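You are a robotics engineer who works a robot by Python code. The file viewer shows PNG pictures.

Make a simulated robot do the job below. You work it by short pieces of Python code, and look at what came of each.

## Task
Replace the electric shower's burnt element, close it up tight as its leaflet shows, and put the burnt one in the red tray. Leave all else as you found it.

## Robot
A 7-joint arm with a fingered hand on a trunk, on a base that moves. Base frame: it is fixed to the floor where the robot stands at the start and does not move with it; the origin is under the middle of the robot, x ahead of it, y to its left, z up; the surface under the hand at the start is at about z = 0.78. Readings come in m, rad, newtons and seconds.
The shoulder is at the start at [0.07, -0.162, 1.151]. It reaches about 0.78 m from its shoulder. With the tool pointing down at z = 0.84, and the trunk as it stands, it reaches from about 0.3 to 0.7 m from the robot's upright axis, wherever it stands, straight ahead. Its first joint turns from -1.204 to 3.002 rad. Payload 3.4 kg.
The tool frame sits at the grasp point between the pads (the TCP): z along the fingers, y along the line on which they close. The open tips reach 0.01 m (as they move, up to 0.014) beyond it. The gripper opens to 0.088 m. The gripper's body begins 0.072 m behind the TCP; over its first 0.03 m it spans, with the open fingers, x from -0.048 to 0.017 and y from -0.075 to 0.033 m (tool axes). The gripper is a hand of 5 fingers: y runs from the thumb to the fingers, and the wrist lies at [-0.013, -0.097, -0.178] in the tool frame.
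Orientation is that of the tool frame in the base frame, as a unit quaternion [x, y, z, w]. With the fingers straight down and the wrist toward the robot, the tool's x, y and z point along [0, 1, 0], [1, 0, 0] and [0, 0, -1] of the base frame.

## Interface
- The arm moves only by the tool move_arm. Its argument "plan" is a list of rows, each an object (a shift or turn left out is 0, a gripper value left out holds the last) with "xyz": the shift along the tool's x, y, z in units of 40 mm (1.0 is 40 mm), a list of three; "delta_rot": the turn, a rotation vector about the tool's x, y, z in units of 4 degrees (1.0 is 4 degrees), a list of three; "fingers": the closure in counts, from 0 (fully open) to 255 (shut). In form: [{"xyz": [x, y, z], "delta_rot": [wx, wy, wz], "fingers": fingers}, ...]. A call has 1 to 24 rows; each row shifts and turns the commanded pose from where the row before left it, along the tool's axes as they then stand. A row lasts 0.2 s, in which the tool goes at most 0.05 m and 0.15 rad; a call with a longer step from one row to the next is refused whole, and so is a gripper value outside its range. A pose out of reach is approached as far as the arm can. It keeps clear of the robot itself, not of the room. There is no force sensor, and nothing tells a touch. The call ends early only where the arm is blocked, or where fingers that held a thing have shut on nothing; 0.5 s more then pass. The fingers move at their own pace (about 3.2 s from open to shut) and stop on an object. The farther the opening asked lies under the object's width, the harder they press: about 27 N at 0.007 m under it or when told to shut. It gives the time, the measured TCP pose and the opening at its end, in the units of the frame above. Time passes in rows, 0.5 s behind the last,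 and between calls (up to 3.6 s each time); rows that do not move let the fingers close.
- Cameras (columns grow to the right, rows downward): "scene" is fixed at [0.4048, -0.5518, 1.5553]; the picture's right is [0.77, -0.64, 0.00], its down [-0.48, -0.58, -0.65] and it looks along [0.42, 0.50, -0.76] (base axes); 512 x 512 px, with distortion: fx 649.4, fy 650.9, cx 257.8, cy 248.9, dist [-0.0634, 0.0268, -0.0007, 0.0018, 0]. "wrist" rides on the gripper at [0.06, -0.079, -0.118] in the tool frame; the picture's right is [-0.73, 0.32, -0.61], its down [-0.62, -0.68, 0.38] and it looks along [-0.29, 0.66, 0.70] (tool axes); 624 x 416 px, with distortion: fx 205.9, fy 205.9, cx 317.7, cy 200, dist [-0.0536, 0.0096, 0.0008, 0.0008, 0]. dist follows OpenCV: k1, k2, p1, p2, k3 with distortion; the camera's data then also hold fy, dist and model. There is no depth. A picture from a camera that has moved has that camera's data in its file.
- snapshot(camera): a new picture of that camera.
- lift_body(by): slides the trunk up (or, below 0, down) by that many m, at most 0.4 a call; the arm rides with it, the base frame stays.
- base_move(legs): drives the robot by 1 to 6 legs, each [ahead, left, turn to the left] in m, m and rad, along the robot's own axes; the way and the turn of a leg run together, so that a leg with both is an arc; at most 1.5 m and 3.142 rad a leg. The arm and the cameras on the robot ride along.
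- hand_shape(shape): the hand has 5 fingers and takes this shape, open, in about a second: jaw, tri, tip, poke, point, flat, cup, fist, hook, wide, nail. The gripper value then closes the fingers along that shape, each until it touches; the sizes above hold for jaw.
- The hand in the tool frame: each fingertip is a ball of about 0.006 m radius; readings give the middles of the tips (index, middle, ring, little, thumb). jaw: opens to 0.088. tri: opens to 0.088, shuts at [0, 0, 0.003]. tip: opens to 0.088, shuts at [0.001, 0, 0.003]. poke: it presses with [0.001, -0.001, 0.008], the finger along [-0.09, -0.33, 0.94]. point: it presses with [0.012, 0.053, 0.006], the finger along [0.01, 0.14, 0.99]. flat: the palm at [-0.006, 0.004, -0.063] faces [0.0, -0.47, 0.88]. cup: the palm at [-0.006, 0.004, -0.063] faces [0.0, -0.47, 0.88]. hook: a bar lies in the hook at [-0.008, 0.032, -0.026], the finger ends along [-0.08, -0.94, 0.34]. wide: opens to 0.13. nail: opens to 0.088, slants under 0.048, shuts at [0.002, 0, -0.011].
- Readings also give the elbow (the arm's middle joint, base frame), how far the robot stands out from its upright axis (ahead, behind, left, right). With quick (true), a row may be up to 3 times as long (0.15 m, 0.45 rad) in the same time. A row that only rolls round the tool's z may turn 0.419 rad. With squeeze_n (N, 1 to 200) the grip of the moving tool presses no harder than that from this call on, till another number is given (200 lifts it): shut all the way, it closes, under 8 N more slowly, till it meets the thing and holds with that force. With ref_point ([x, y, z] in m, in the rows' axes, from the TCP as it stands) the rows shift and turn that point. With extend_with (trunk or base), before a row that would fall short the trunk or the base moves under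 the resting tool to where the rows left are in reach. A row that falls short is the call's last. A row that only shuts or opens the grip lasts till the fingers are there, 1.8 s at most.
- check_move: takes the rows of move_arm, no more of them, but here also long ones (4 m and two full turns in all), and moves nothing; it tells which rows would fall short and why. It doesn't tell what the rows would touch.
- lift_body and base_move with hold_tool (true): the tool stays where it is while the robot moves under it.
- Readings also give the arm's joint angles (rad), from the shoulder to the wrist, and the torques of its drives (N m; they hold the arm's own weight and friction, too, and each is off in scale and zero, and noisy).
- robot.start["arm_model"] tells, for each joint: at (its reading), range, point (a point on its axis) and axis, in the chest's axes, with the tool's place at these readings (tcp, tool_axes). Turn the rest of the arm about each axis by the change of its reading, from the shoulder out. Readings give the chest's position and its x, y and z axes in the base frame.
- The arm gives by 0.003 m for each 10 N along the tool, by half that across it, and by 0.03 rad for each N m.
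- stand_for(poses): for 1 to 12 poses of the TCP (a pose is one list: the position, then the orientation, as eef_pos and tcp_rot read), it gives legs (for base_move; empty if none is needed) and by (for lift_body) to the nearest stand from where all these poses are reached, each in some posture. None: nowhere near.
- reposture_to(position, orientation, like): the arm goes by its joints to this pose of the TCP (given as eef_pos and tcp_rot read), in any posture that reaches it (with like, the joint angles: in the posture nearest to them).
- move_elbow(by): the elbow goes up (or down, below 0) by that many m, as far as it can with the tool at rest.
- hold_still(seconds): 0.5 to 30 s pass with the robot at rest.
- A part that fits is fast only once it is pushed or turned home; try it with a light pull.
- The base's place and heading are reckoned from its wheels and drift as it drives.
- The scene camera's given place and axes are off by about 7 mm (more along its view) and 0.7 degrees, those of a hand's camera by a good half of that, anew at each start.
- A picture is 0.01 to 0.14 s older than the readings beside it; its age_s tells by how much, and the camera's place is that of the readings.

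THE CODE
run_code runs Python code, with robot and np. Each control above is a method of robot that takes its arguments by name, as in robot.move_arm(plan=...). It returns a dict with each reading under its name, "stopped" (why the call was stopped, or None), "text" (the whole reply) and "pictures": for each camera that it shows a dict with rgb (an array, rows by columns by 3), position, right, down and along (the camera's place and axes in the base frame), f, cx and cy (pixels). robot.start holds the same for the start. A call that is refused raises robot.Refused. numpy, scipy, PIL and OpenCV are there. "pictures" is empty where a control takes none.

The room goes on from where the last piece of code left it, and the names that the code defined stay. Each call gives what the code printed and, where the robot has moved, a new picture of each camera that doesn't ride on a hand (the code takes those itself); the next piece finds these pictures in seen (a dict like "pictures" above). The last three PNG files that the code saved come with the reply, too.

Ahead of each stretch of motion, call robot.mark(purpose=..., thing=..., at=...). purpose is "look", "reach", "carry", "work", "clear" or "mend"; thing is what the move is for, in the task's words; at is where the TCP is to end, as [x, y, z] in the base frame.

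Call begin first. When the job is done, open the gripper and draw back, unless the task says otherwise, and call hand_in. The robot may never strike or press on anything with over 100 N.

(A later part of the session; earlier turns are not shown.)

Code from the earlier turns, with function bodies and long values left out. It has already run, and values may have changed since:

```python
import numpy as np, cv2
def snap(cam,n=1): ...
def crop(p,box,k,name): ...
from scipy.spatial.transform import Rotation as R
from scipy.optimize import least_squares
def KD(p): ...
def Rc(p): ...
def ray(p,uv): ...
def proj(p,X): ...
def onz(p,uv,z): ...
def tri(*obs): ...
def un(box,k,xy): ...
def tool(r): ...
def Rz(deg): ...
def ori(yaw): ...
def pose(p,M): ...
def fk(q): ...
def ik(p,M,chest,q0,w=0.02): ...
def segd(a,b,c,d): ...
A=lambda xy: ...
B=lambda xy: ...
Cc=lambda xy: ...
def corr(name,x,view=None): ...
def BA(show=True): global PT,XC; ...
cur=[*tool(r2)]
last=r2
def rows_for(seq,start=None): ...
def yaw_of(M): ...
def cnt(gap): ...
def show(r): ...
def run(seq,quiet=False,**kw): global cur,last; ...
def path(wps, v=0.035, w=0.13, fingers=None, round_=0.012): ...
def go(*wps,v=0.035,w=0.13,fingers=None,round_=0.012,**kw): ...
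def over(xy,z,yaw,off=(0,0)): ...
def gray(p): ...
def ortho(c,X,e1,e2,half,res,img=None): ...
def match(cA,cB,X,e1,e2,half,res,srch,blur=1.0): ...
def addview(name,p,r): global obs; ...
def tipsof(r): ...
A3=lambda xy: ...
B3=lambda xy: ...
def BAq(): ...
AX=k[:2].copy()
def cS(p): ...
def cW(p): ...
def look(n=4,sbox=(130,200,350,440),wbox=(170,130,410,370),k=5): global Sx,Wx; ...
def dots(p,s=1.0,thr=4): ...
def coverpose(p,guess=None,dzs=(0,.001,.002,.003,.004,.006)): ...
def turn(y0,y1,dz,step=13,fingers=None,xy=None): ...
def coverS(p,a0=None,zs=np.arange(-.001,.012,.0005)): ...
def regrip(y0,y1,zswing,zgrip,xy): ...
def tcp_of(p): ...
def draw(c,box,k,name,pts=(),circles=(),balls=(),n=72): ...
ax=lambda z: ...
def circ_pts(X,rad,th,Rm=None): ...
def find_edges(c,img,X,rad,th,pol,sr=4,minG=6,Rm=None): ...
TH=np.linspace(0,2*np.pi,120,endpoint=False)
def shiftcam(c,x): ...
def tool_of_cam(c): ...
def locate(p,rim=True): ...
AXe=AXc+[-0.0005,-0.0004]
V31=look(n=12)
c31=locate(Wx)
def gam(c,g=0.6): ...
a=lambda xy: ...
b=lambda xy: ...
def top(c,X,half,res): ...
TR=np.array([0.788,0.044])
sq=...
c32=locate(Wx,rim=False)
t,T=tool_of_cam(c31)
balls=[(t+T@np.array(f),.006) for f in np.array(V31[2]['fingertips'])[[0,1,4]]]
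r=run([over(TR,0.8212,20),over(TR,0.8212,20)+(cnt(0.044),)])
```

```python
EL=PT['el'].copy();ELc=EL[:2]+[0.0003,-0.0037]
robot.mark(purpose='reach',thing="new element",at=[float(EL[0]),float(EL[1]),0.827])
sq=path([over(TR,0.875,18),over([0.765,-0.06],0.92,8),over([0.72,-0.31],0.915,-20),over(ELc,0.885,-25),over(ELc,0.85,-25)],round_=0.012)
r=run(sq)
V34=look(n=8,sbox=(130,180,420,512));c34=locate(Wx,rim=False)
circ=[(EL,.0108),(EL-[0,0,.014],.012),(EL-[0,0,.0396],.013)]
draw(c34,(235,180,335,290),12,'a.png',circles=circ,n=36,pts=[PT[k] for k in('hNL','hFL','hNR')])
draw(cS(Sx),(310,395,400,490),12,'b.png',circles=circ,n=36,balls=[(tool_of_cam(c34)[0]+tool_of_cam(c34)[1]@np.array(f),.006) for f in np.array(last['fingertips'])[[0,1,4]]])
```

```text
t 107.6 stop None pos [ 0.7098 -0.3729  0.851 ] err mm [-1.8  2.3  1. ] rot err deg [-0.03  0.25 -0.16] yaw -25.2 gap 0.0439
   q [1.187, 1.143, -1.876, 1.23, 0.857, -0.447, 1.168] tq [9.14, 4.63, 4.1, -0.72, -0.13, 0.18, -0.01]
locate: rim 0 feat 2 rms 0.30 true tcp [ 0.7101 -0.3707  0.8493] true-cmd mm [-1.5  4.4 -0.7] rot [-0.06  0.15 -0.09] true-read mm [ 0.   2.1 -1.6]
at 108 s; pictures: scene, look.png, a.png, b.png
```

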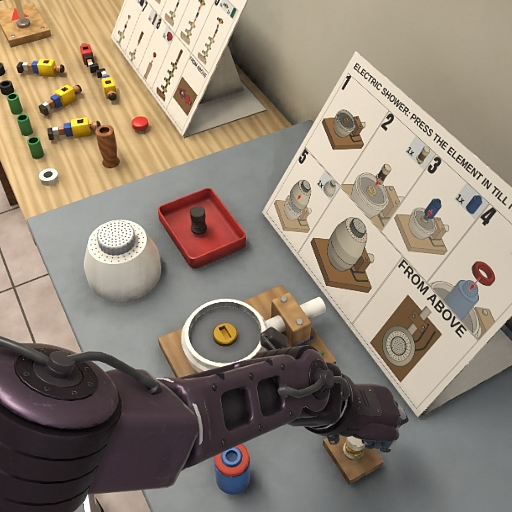

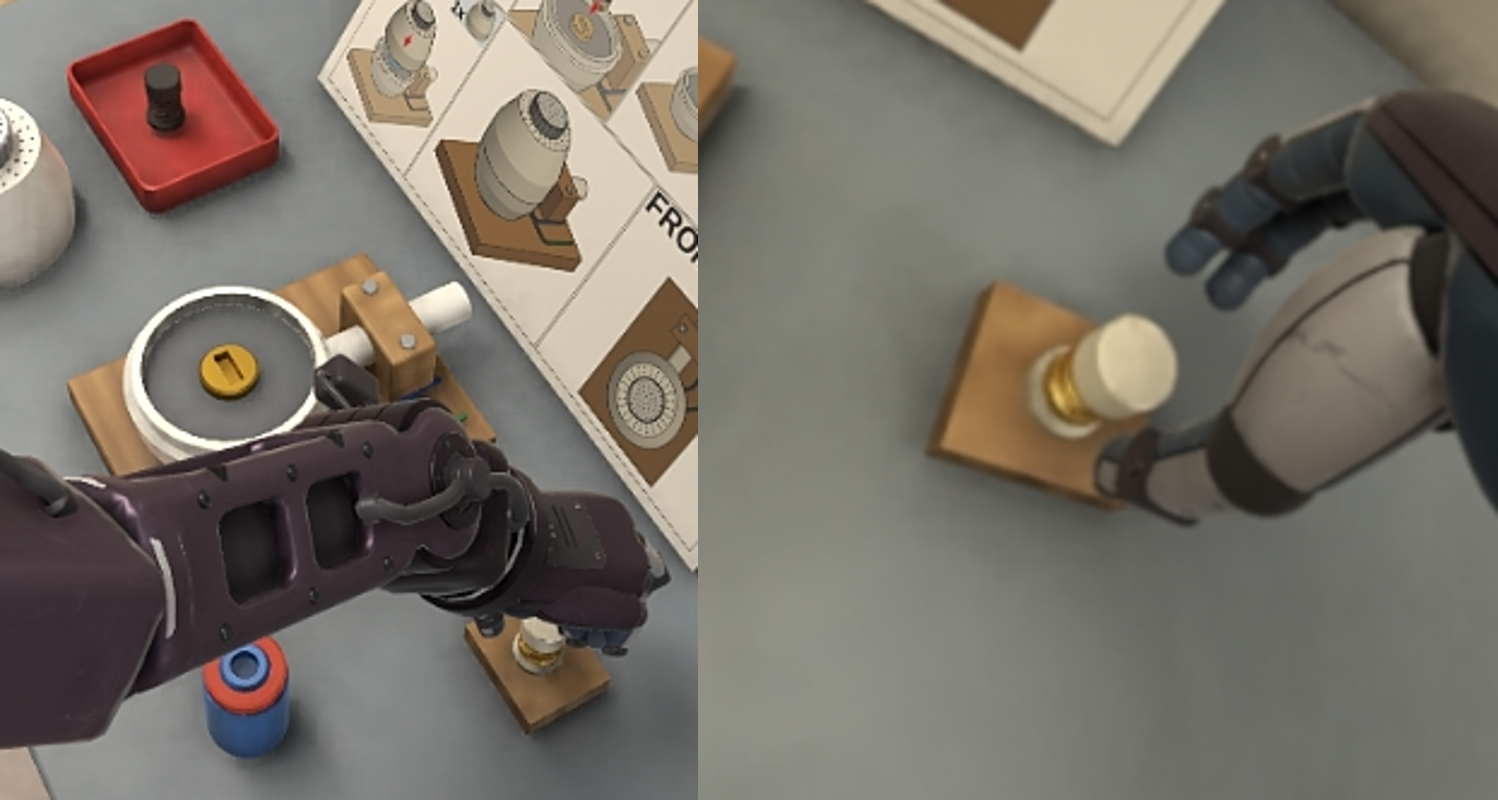

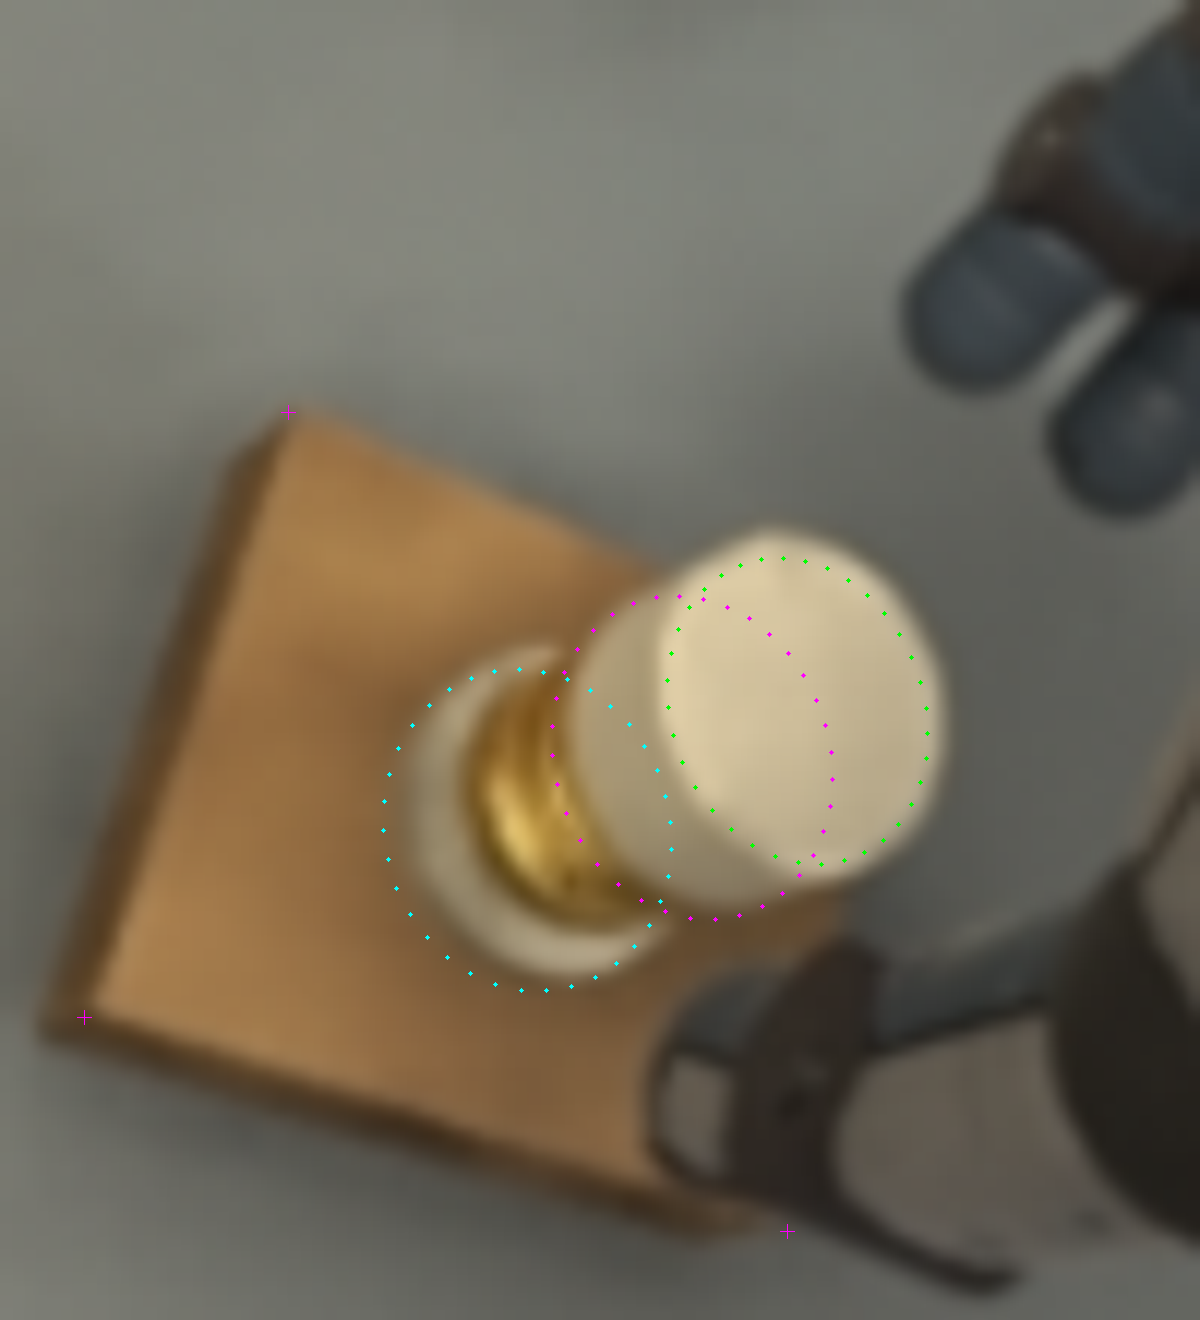

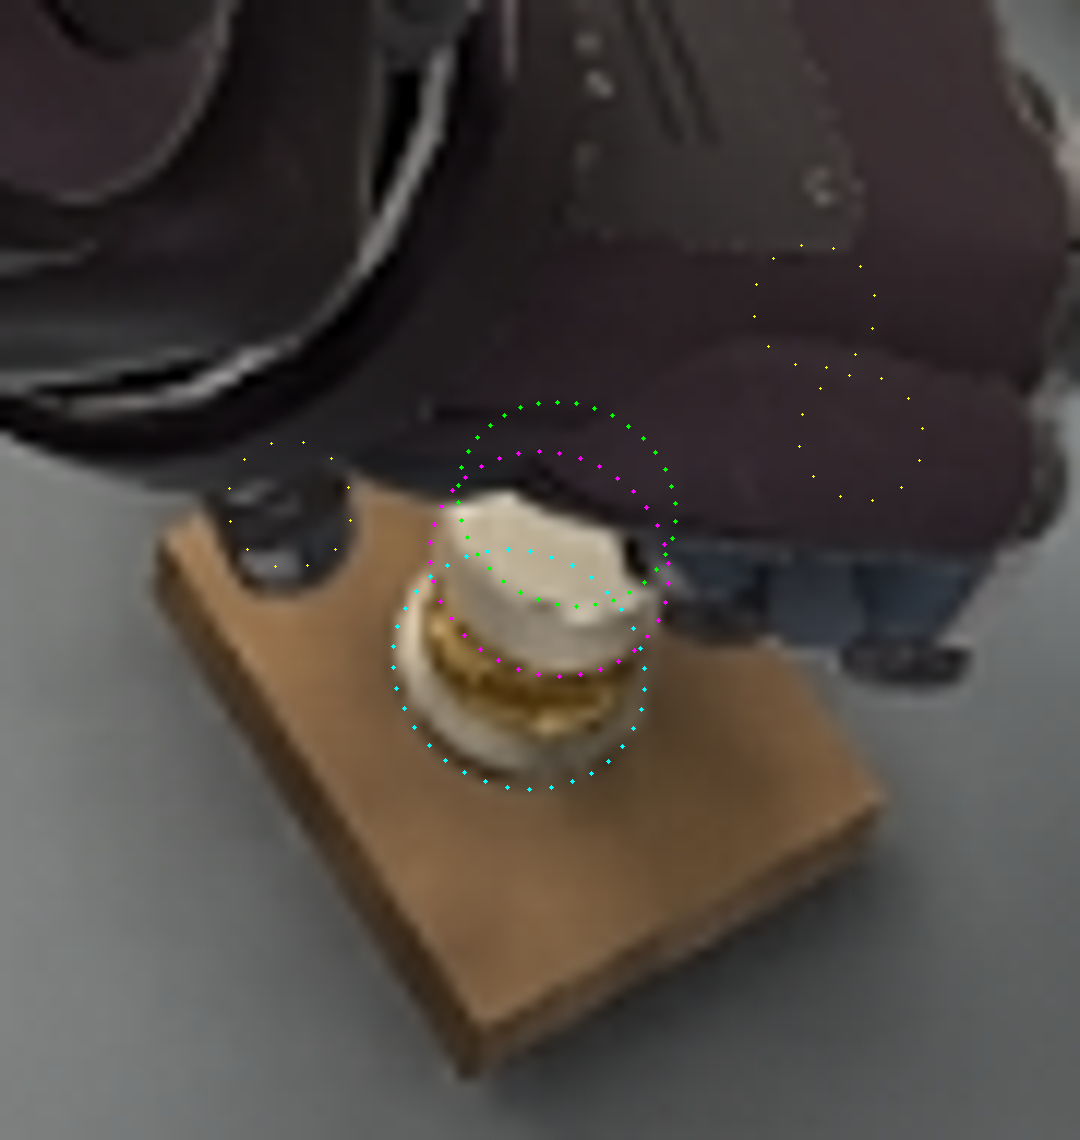

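```python
a=lambda xy:un((235,180),12,xy);b=lambda xy:un((310,395),12,xy)
cs=cS(V34[0]);c0=cW(V34[1])
# element centre in the free scene picture
cf=cS(V31[0]);x=np.r_[EL,.0115]
for sr in (2,1.5):
    e,n,ok=find_edges(cf,gray(cf),x[:3],x[3],TH,-1,sr,10)
    s=least_squares(lambda q:((proj(cf,circ_pts([q[0],q[1],EL[2]],q[2],TH))-e)*n).sum(1)[ok],[x[0],x[1],x[3]],x_scale=.001,loss='cauchy',f_scale=.3);x=np.r_[s.x[:2],EL[2],s.x[2]]
print('scene top',x);uvS=proj(cf,x[:3])[0]
x=np.r_[EL,.0115]
for sr in (3,1.5):
    e,n,ok=find_edges(c34,gray(c34),x[:3],x[3],TH,-1,sr,6)
    s=least_squares(lambda q:((proj(c34,circ_pts([q[0],q[1],EL[2]],q[2],TH))-e)*n).sum(1)[ok],[x[0],x[1],x[3]],x_scale=.001,loss='cauchy',f_scale=.5);x=np.r_[s.x[:2],EL[2],s.x[2]]
print('wrist top',x);uvW=proj(c34,x[:3])[0]
thumb=np.array([0.0,-0.0285,0.0024])
def f(z):
    c=shiftcam(c0,z[:6]);t,T=tool_of_cam(c);E=z[6:9]
    return np.r_[(z[:3]-[0,.002,.0005])/.0012,z[3:6]/.003,(E-EL)/.0012,(proj(c,E)[0]-uvW)/.3,(proj(cs,E)[0]-uvS)/.2,
      (proj(cs,t+T@thumb)[0]-b((288,528)))/.7,(proj(c,PT['hFL'])[0]-a((296,403)))/.8,(proj(c,PT['hNL'])[0]-a((82,1010)))/.8,
      (proj(c,PT['leafBR'])[0]-un((170,130),800/240,(1115-698,148)))/.7]
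s=least_squares(f,np.r_[np.zeros(6),EL],x_scale=.001);c34=shiftcam(c0,s.x[:6]);t,T=tool_of_cam(c34);EL2=s.x[6:9]
print(np.round(s.fun,1),'\ntcp',t,'el',EL2,'diff mm',(EL2-t)*1e3,'true-cmd',(t-cur[0])*1e3)
```

```text
scene top [ 0.7112 -0.3716  0.8314  0.0118]
wrist top [ 0.7118 -0.3717  0.8314  0.0119]
[-0.7 -0.2 -1.5  0.4  0.1  0.2 -0.2 -0.2  0.3 -0.1 -0.2 -0.   0.1  0.3
 -2.2 -1.   0.2  0.1 -0.3  0.1 -0.7] 
tcp [ 0.7093 -0.3709  0.8495] el [ 0.711  -0.3717  0.8318] diff mm [  1.7276  -0.846  -17.7768] true-cmd [-2.2957  4.3159 -0.4647]
at 108 s; pictures: none, as the robot has not moved
```

```python
ELc=ELc+[0.0016,-0.0008]
sq=path([over(ELc,0.8275,-25)],v=0.010,fingers=cnt(0.034))
r=run(sq+[sq[-1],sq[-1][:2]+(cnt(0.0175),)],squeeze_n=16);print(r['fingertips'])
V35=look(n=8,sbox=(280,350,420,512));c35=locate(Wx,rim=False)
def inhand(c,name,extra=()):
    t,T=tool_of_cam(c)
    draw(c,(245,185,345,280),13,name,circles=[(t+T@[0,0,-.005],.012),(t+T@[0,0,.033],.013)]+list(extra),n=36)
inhand(c35,'a.png')
```

```text
t 110.0 stop None pos [ 0.7108 -0.3745  0.8302] err mm [-2.4  1.5  2.7] rot err deg [-0.12  0.19 -0.16] yaw -25.2 gap 0.0191
   q [1.127, 1.094, -1.866, 1.147, 0.843, -0.394, 1.189] tq [9.81, 4.64, 3.46, -0.68, -0.1, 0.26, -0.11]
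[[0.0066, 0.0148, 0.0026], [-0.0071, 0.0147, 0.0022], [-0.021, -0.006, -0.0495], [-0.0303, -0.0073, -0.0553], [0.0002, -0.0136, 0.0013]]
locate: rim 0 feat 1 rms 0.19 true tcp [ 0.7113 -0.372   0.8287] true-cmd mm [-1.9  4.   1.2] rot [-0.12  0.16 -0.03] true-read mm [ 0.5  2.6 -1.3]
at 110 s; pictures: scene, look.png, a.png
```

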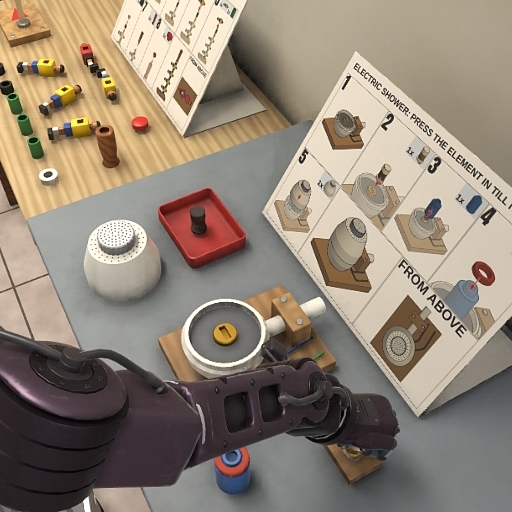

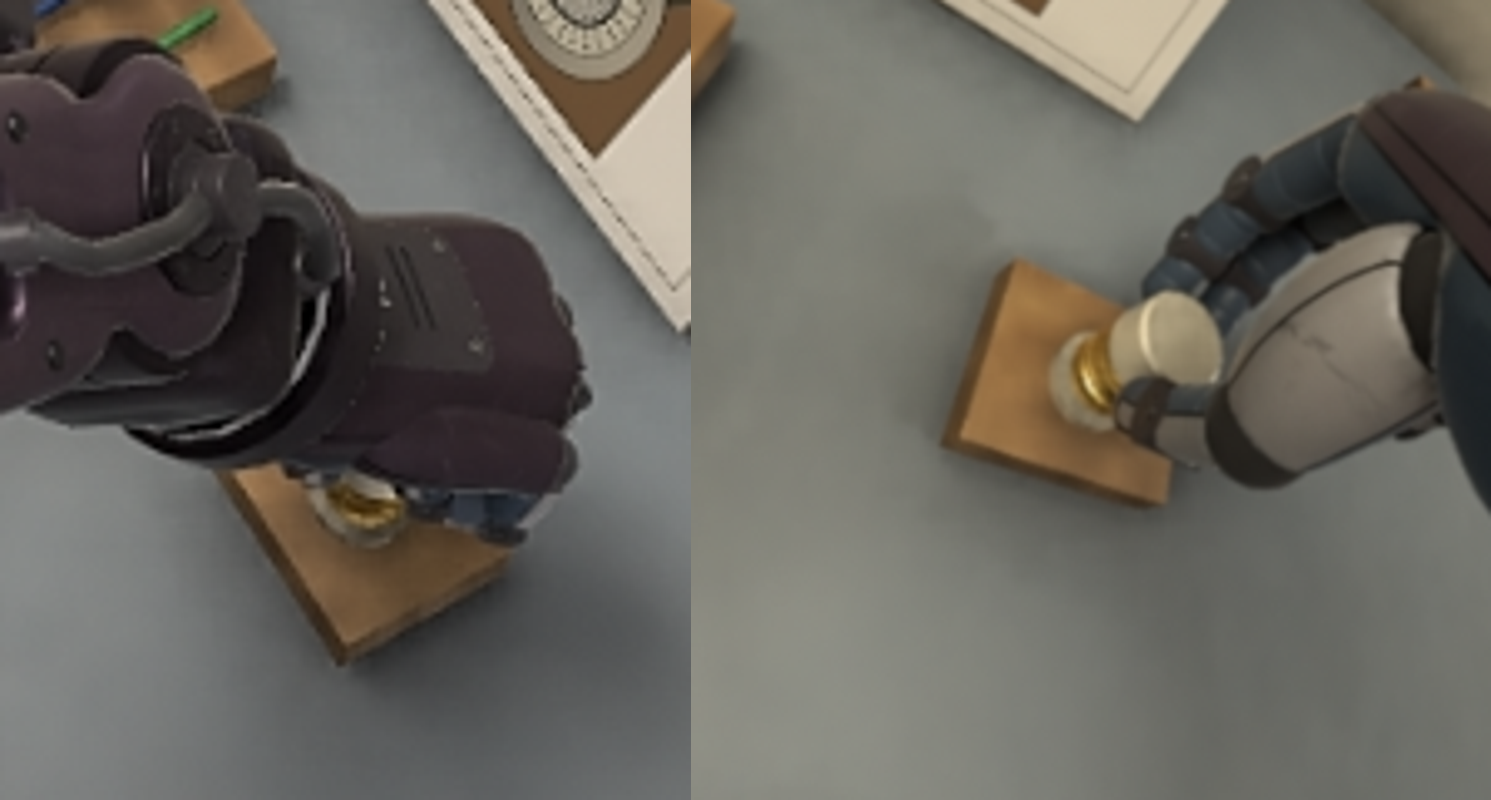

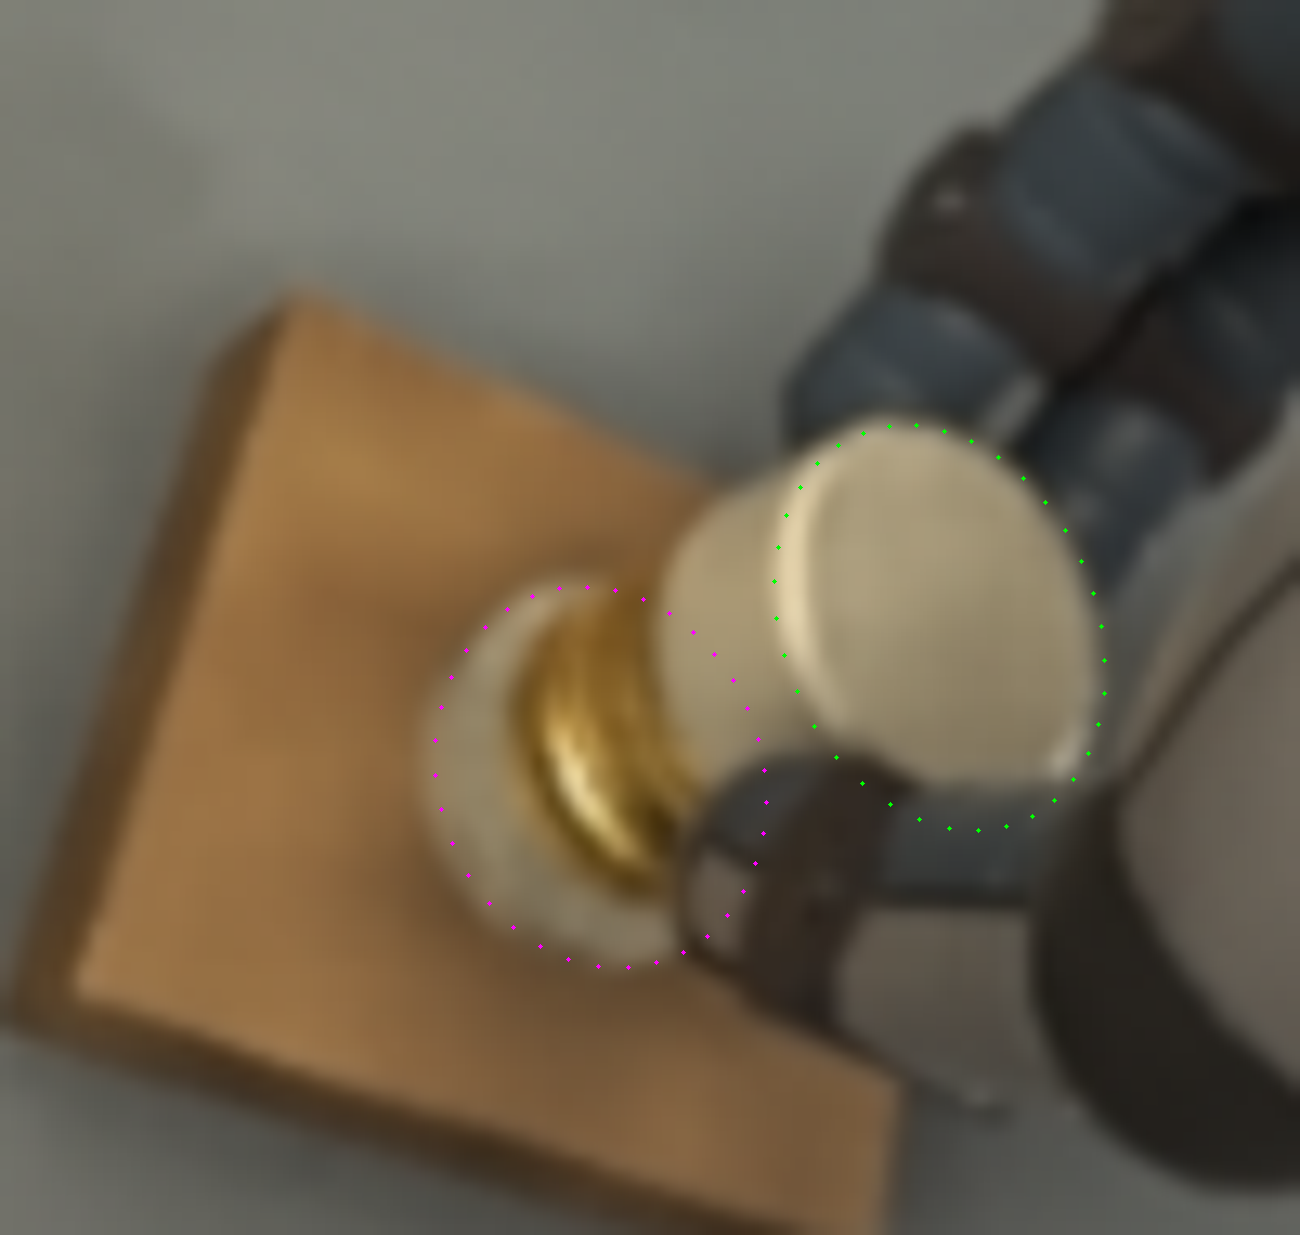

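```python
robot.mark(purpose='carry',thing="new element",at=[float(AX[0]),float(AX[1]),0.8975])
r=run([over(ELc,z,-25) for z in (0.830,0.835,0.843,0.856,0.872)]);print(r['fingertips'])
V36=look(n=8,sbox=(280,350,420,512));c36=locate(Wx,rim=False);inhand(c36,'a.png')
```

```text
t 111.5 stop None pos [ 0.7105 -0.3737  0.8751] err mm [-2.7  2.3  3.1] rot err deg [-0.12  0.19 -0.16] yaw -25.2 gap 0.0182
   q [1.229, 1.192, -1.848, 1.299, 0.89, -0.506, 1.108] tq [9.82, 3.39, 3.61, -0.8, 0.0, 0.34, -0.17]
[[0.0087, 0.0147, 0.0038], [-0.0071, 0.0147, 0.0022], [-0.0208, -0.0039, -0.0543], [-0.0305, -0.0049, -0.0589], [-0.0003, -0.0149, 0.003]]
locate: rim 0 feat 4 rms 0.36 true tcp [ 0.7091 -0.3718  0.8738] true-cmd mm [-4.1  4.2  1.8] rot [-0.09  0.11 -0.23] true-read mm [-1.1  3.2 -1.8]
at 111 s; pictures: scene, look.png, a.png
```

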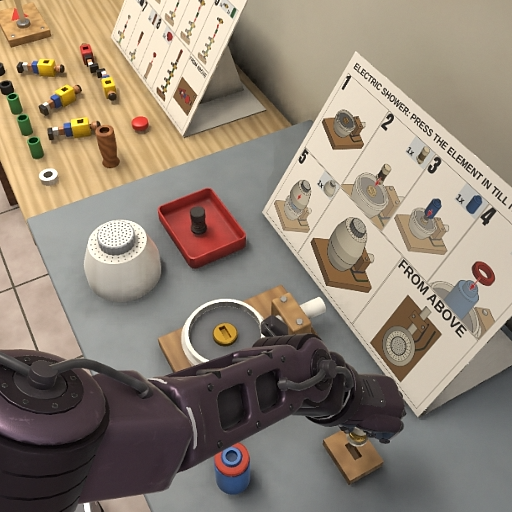

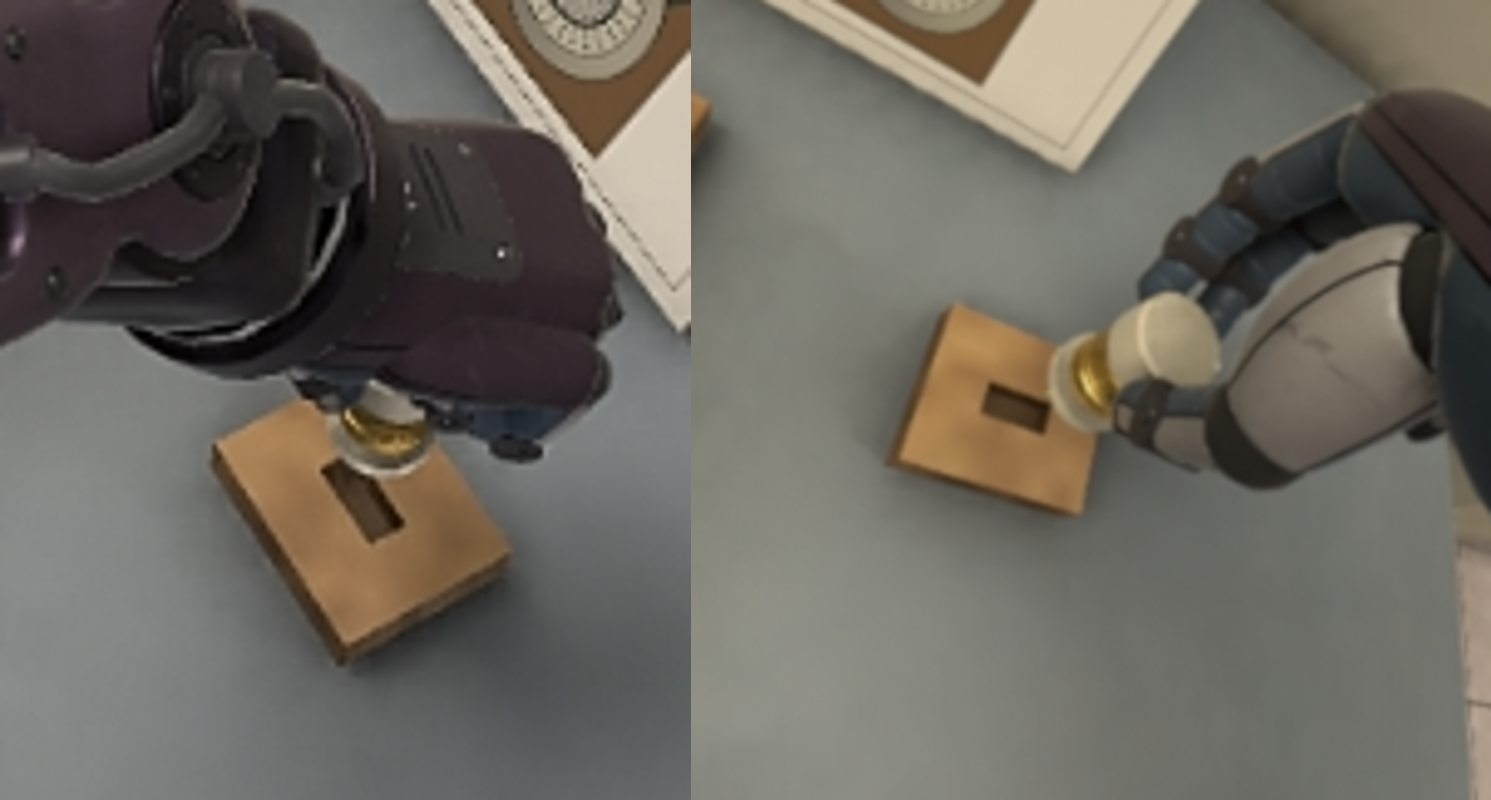

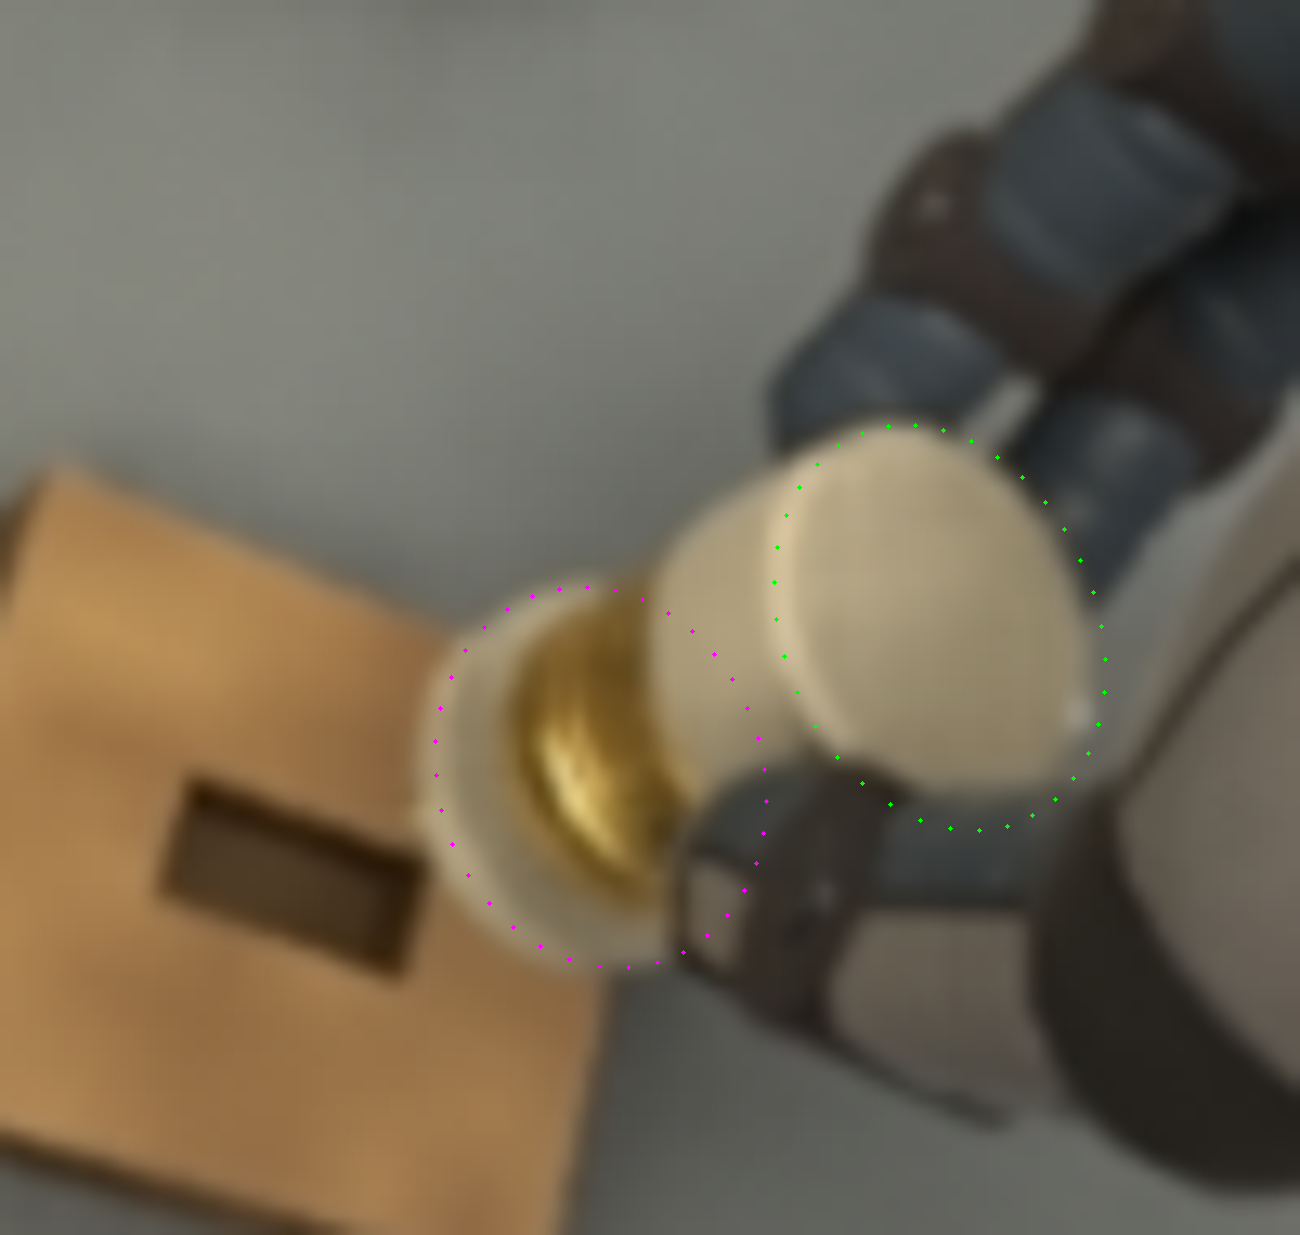

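```python
a=lambda xy:un((245,185),13,xy)
Q=np.array([onz(c36,a(w_),.7918) for w_ in [(190,772),(435,858),(403,986),(153,897)]]);d=Q[0]-Q[1]+Q[3]-Q[2];print('holder slot dir',np.degrees(np.arctan2(d[1],d[0])),np.linalg.norm(np.diff(Q,axis=0),axis=1),Q.mean(0))
AXn=AXe+[0.0,-0.0004]
sq=path([over([0.70,-0.32],0.925,-25),over(AXn,0.938,-25),over(AXn,0.908,-25)],v=0.028,round_=0.010)
r=run(sq);print(r['fingertips'])
V37=look(n=10);c37=locate(Wx);inhand(c37,'a.png',extra=[(ax(.861),.016)])
t,T=tool_of_cam(c37)
draw(cS(Sx),(200,295,250,355),20,'b.png',circles=[(t+T@[0,0,-.005],.012),(t+T@[0,0,.033],.013),(ax(.861),.016)],n=36)
```

```text
holder slot dir 79.67720865764151 [0.0227 0.0111 0.0226] [ 0.7115 -0.3719  0.7918]
t 114.2 stop None pos [ 0.6678 -0.1721  0.9109] err mm [-0.9  3.6  2.9] rot err deg [-0.12  0.19 -0.16] yaw -25.2 gap 0.0178
   q [1.258, 1.11, -1.803, 2.016, 0.503, -1.185, 1.709] tq [9.49, 3.01, 4.47, 1.1, -0.32, 0.03, -0.09]
[[0.0067, 0.015, 0.004], [-0.0071, 0.0147, 0.0022], [-0.0214, -0.0049, -0.0519], [-0.0298, -0.0059, -0.0568], [0.0, -0.0161, 0.0026]]
locate: rim 92 feat 13 rms 0.32 true tcp [ 0.6679 -0.1706  0.9107] true-cmd mm [-0.8  5.1  2.7] rot [-0.09  0.26 -0.23] true-read mm [-0.4  1.9  0.4]
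at 114 s; pictures: scene, look.png, a.png, b.png
```

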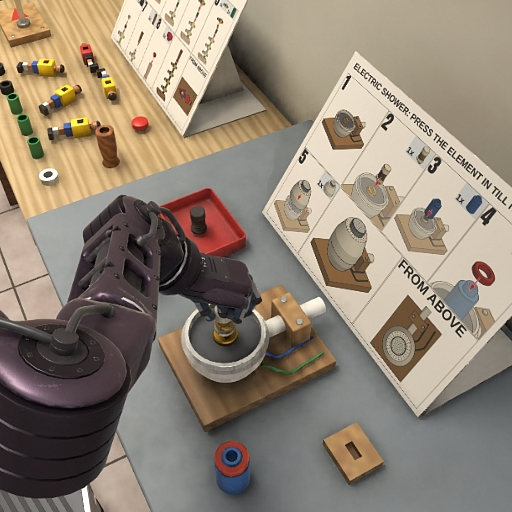

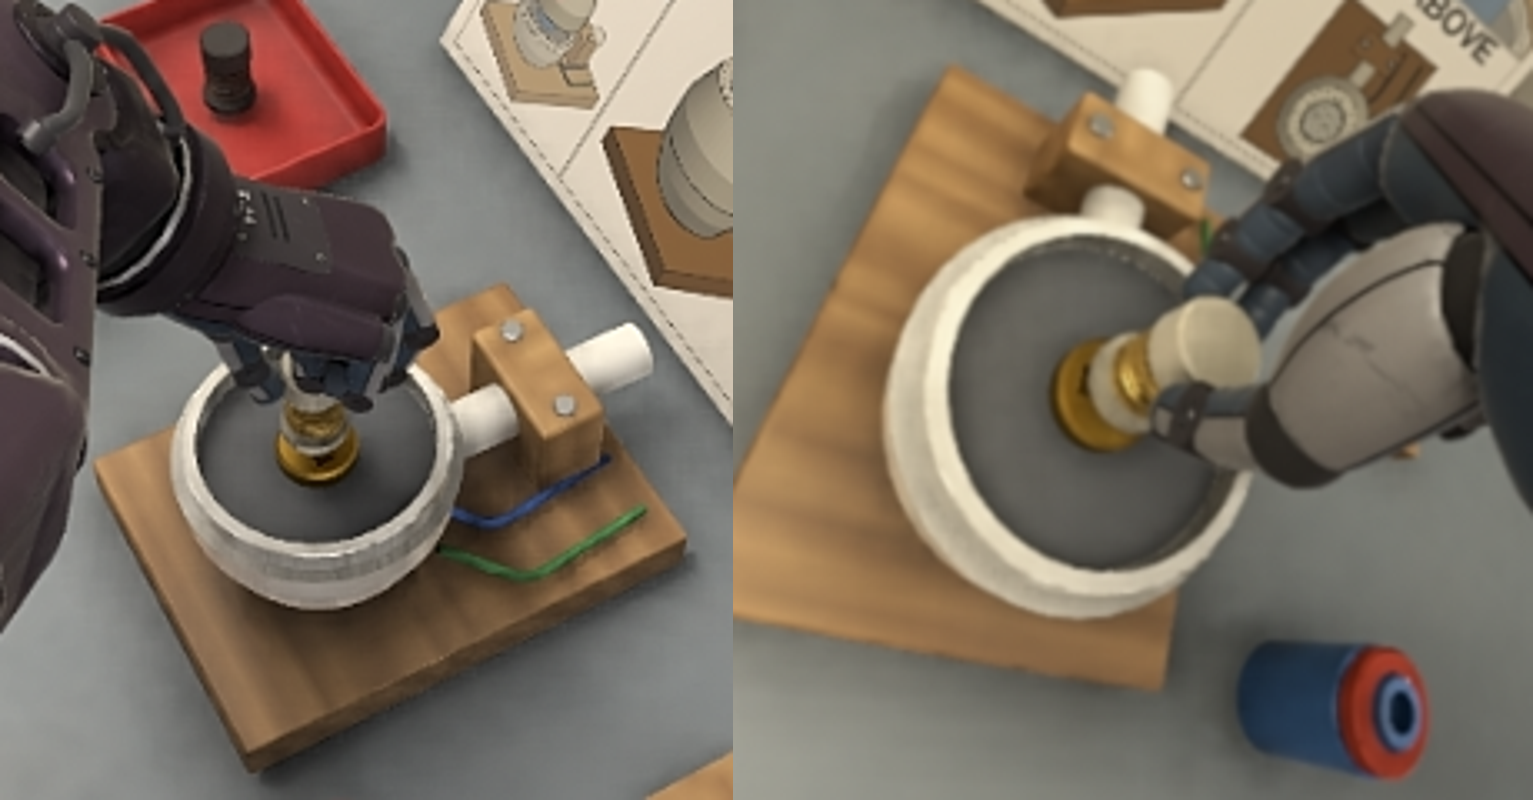

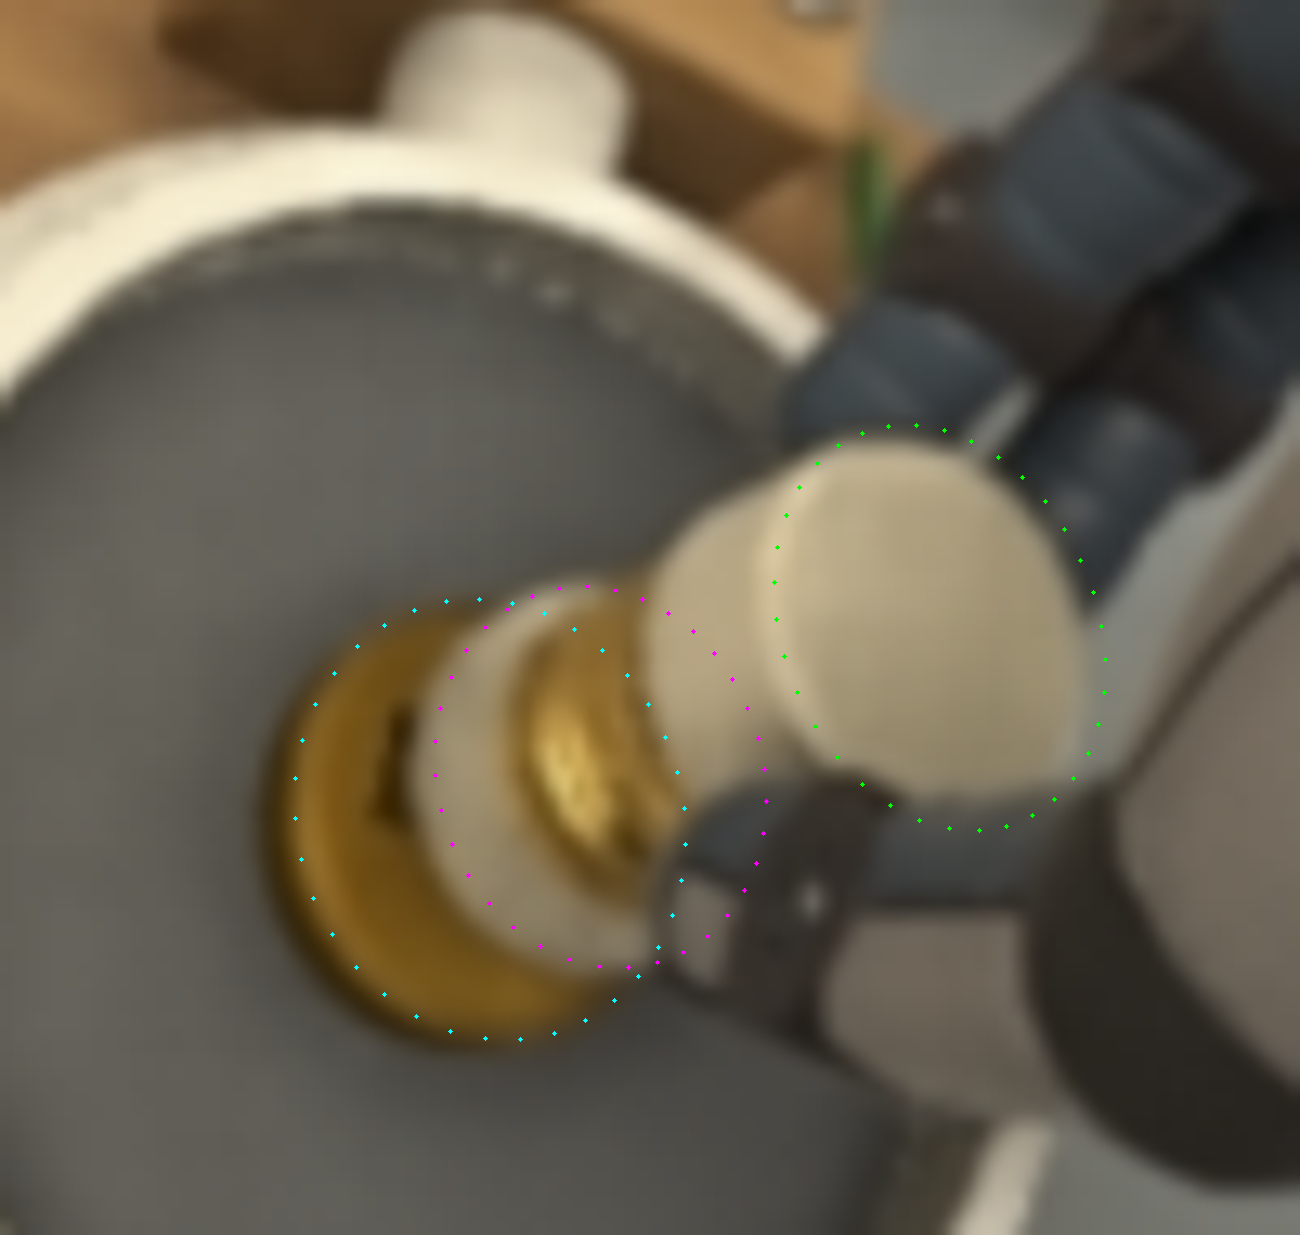

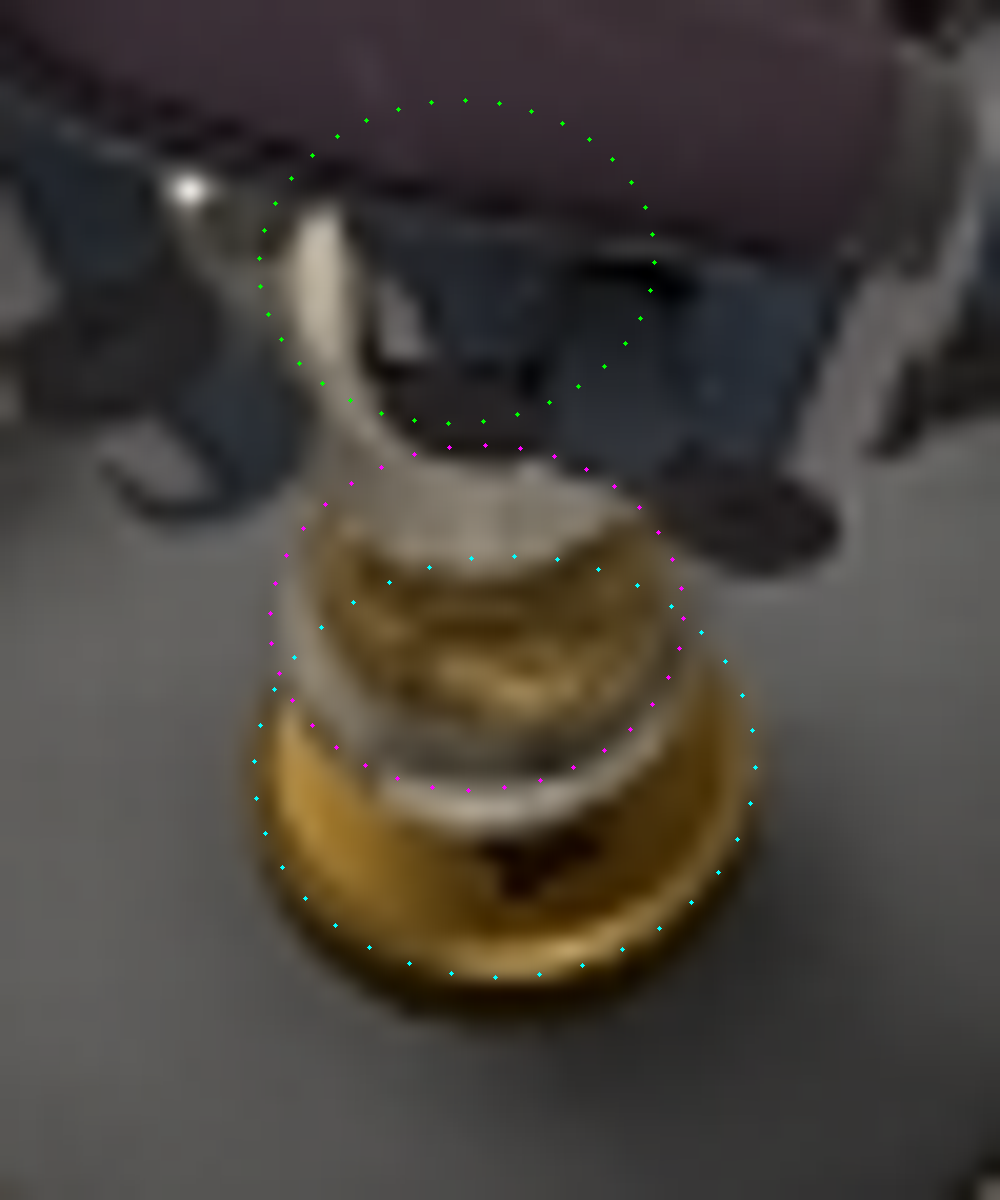

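```python
def blue(c): return c['rgb'][...,2].astype(np.float32)
def az(c,X): d=c['position']-X;return np.arctan2(d[1],d[0])
def fit_el(cw,cs,x0,name='a.png',show=True):
    x=np.array(x0,float)
    arc=lambda c,a,b,n=25:az(c,x[:3])+np.radians(np.linspace(a,b,n))
    sets=[(cw,0.0005,.013,arc(cw,-70,70),-1),(cw,.039,.012,arc(cw,110,250),-1),(cw,.0265,.012,arc(cw,-60,20,15),-1),
          (cs,0.0005,.013,arc(cs,-65,65),-1),(cs,.0265,.012,arc(cs,-50,50,15),-1)]
    Rm=lambda x:R.from_rotvec([x[3],x[4],0]).as_matrix()
    for sr in (3,2,1.5):
        E=[find_edges(c,blue(c),x[:3]+Rm(x)@[0,0,h],r_,th,pol,sr,4,Rm(x)) for c,h,r_,th,pol in sets]
        parts=lambda x:[((proj(c,circ_pts(x[:3]+Rm(x)@[0,0,h],r_,th,Rm(x)))-e)*n).sum(1)[ok] for (c,h,r_,th,pol),(e,n,ok) in zip(sets,E)]
        s=least_squares(lambda x:np.concatenate(parts(x)+[x[3:5]*5]),x,x_scale=[.001]*3+[.02]*2,loss='cauchy',f_scale=.4);x=s.x
    print('flange bottom',x[:3],'off axis mm',np.round((x[:2]-SOCK[:2])*1e3,2),'tilt deg',np.round(np.degrees(x[3:5]),1),'n',[len(p) for p in parts(x)],'res',[round(float(np.mean(p)),2) for p in parts(x) if len(p)],'sd %.2f'%s.fun.std())
    tip=x[:3]+Rm(x)@[0,0,-.007];print('blade tip off mm',np.round((tip-SOCK)*1e3,2))
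    circ=[(x[:3]+Rm(x)@[0,0,h],r_,Rm(x)) for h,r_ in [(.0005,.013),(.039,.012),(.0265,.012)]]
    if show:
        draw(cw,(255,200,340,280),13,'a.png',circles=circ,n=36);draw(cs,(200,295,250,355),18,'b.png',circles=circ,n=36)
    return x
SOCK=np.array([0.6687,-0.1713,0.8622])
t,T=tool_of_cam(c37)
xe=fit_el(c37,cS(V37[0]),np.r_[t+T@[0,0,.037],0,0]);print('in tool',T.T@(xe[:3]-t))
```

```text
flange bottom [ 0.668  -0.171   0.8734] off axis mm [-0.75  0.34] tilt deg [1.6 1.1] n [25, 20, 15, 21, 15] res [-0.09, -0.12, 0.0, -0.16, 0.33] sd 0.31
blade tip off mm [-0.88  0.53  4.24]
in tool [-0.0002  0.0003  0.0372]
at 114 s; pictures: a.png, b.png
```

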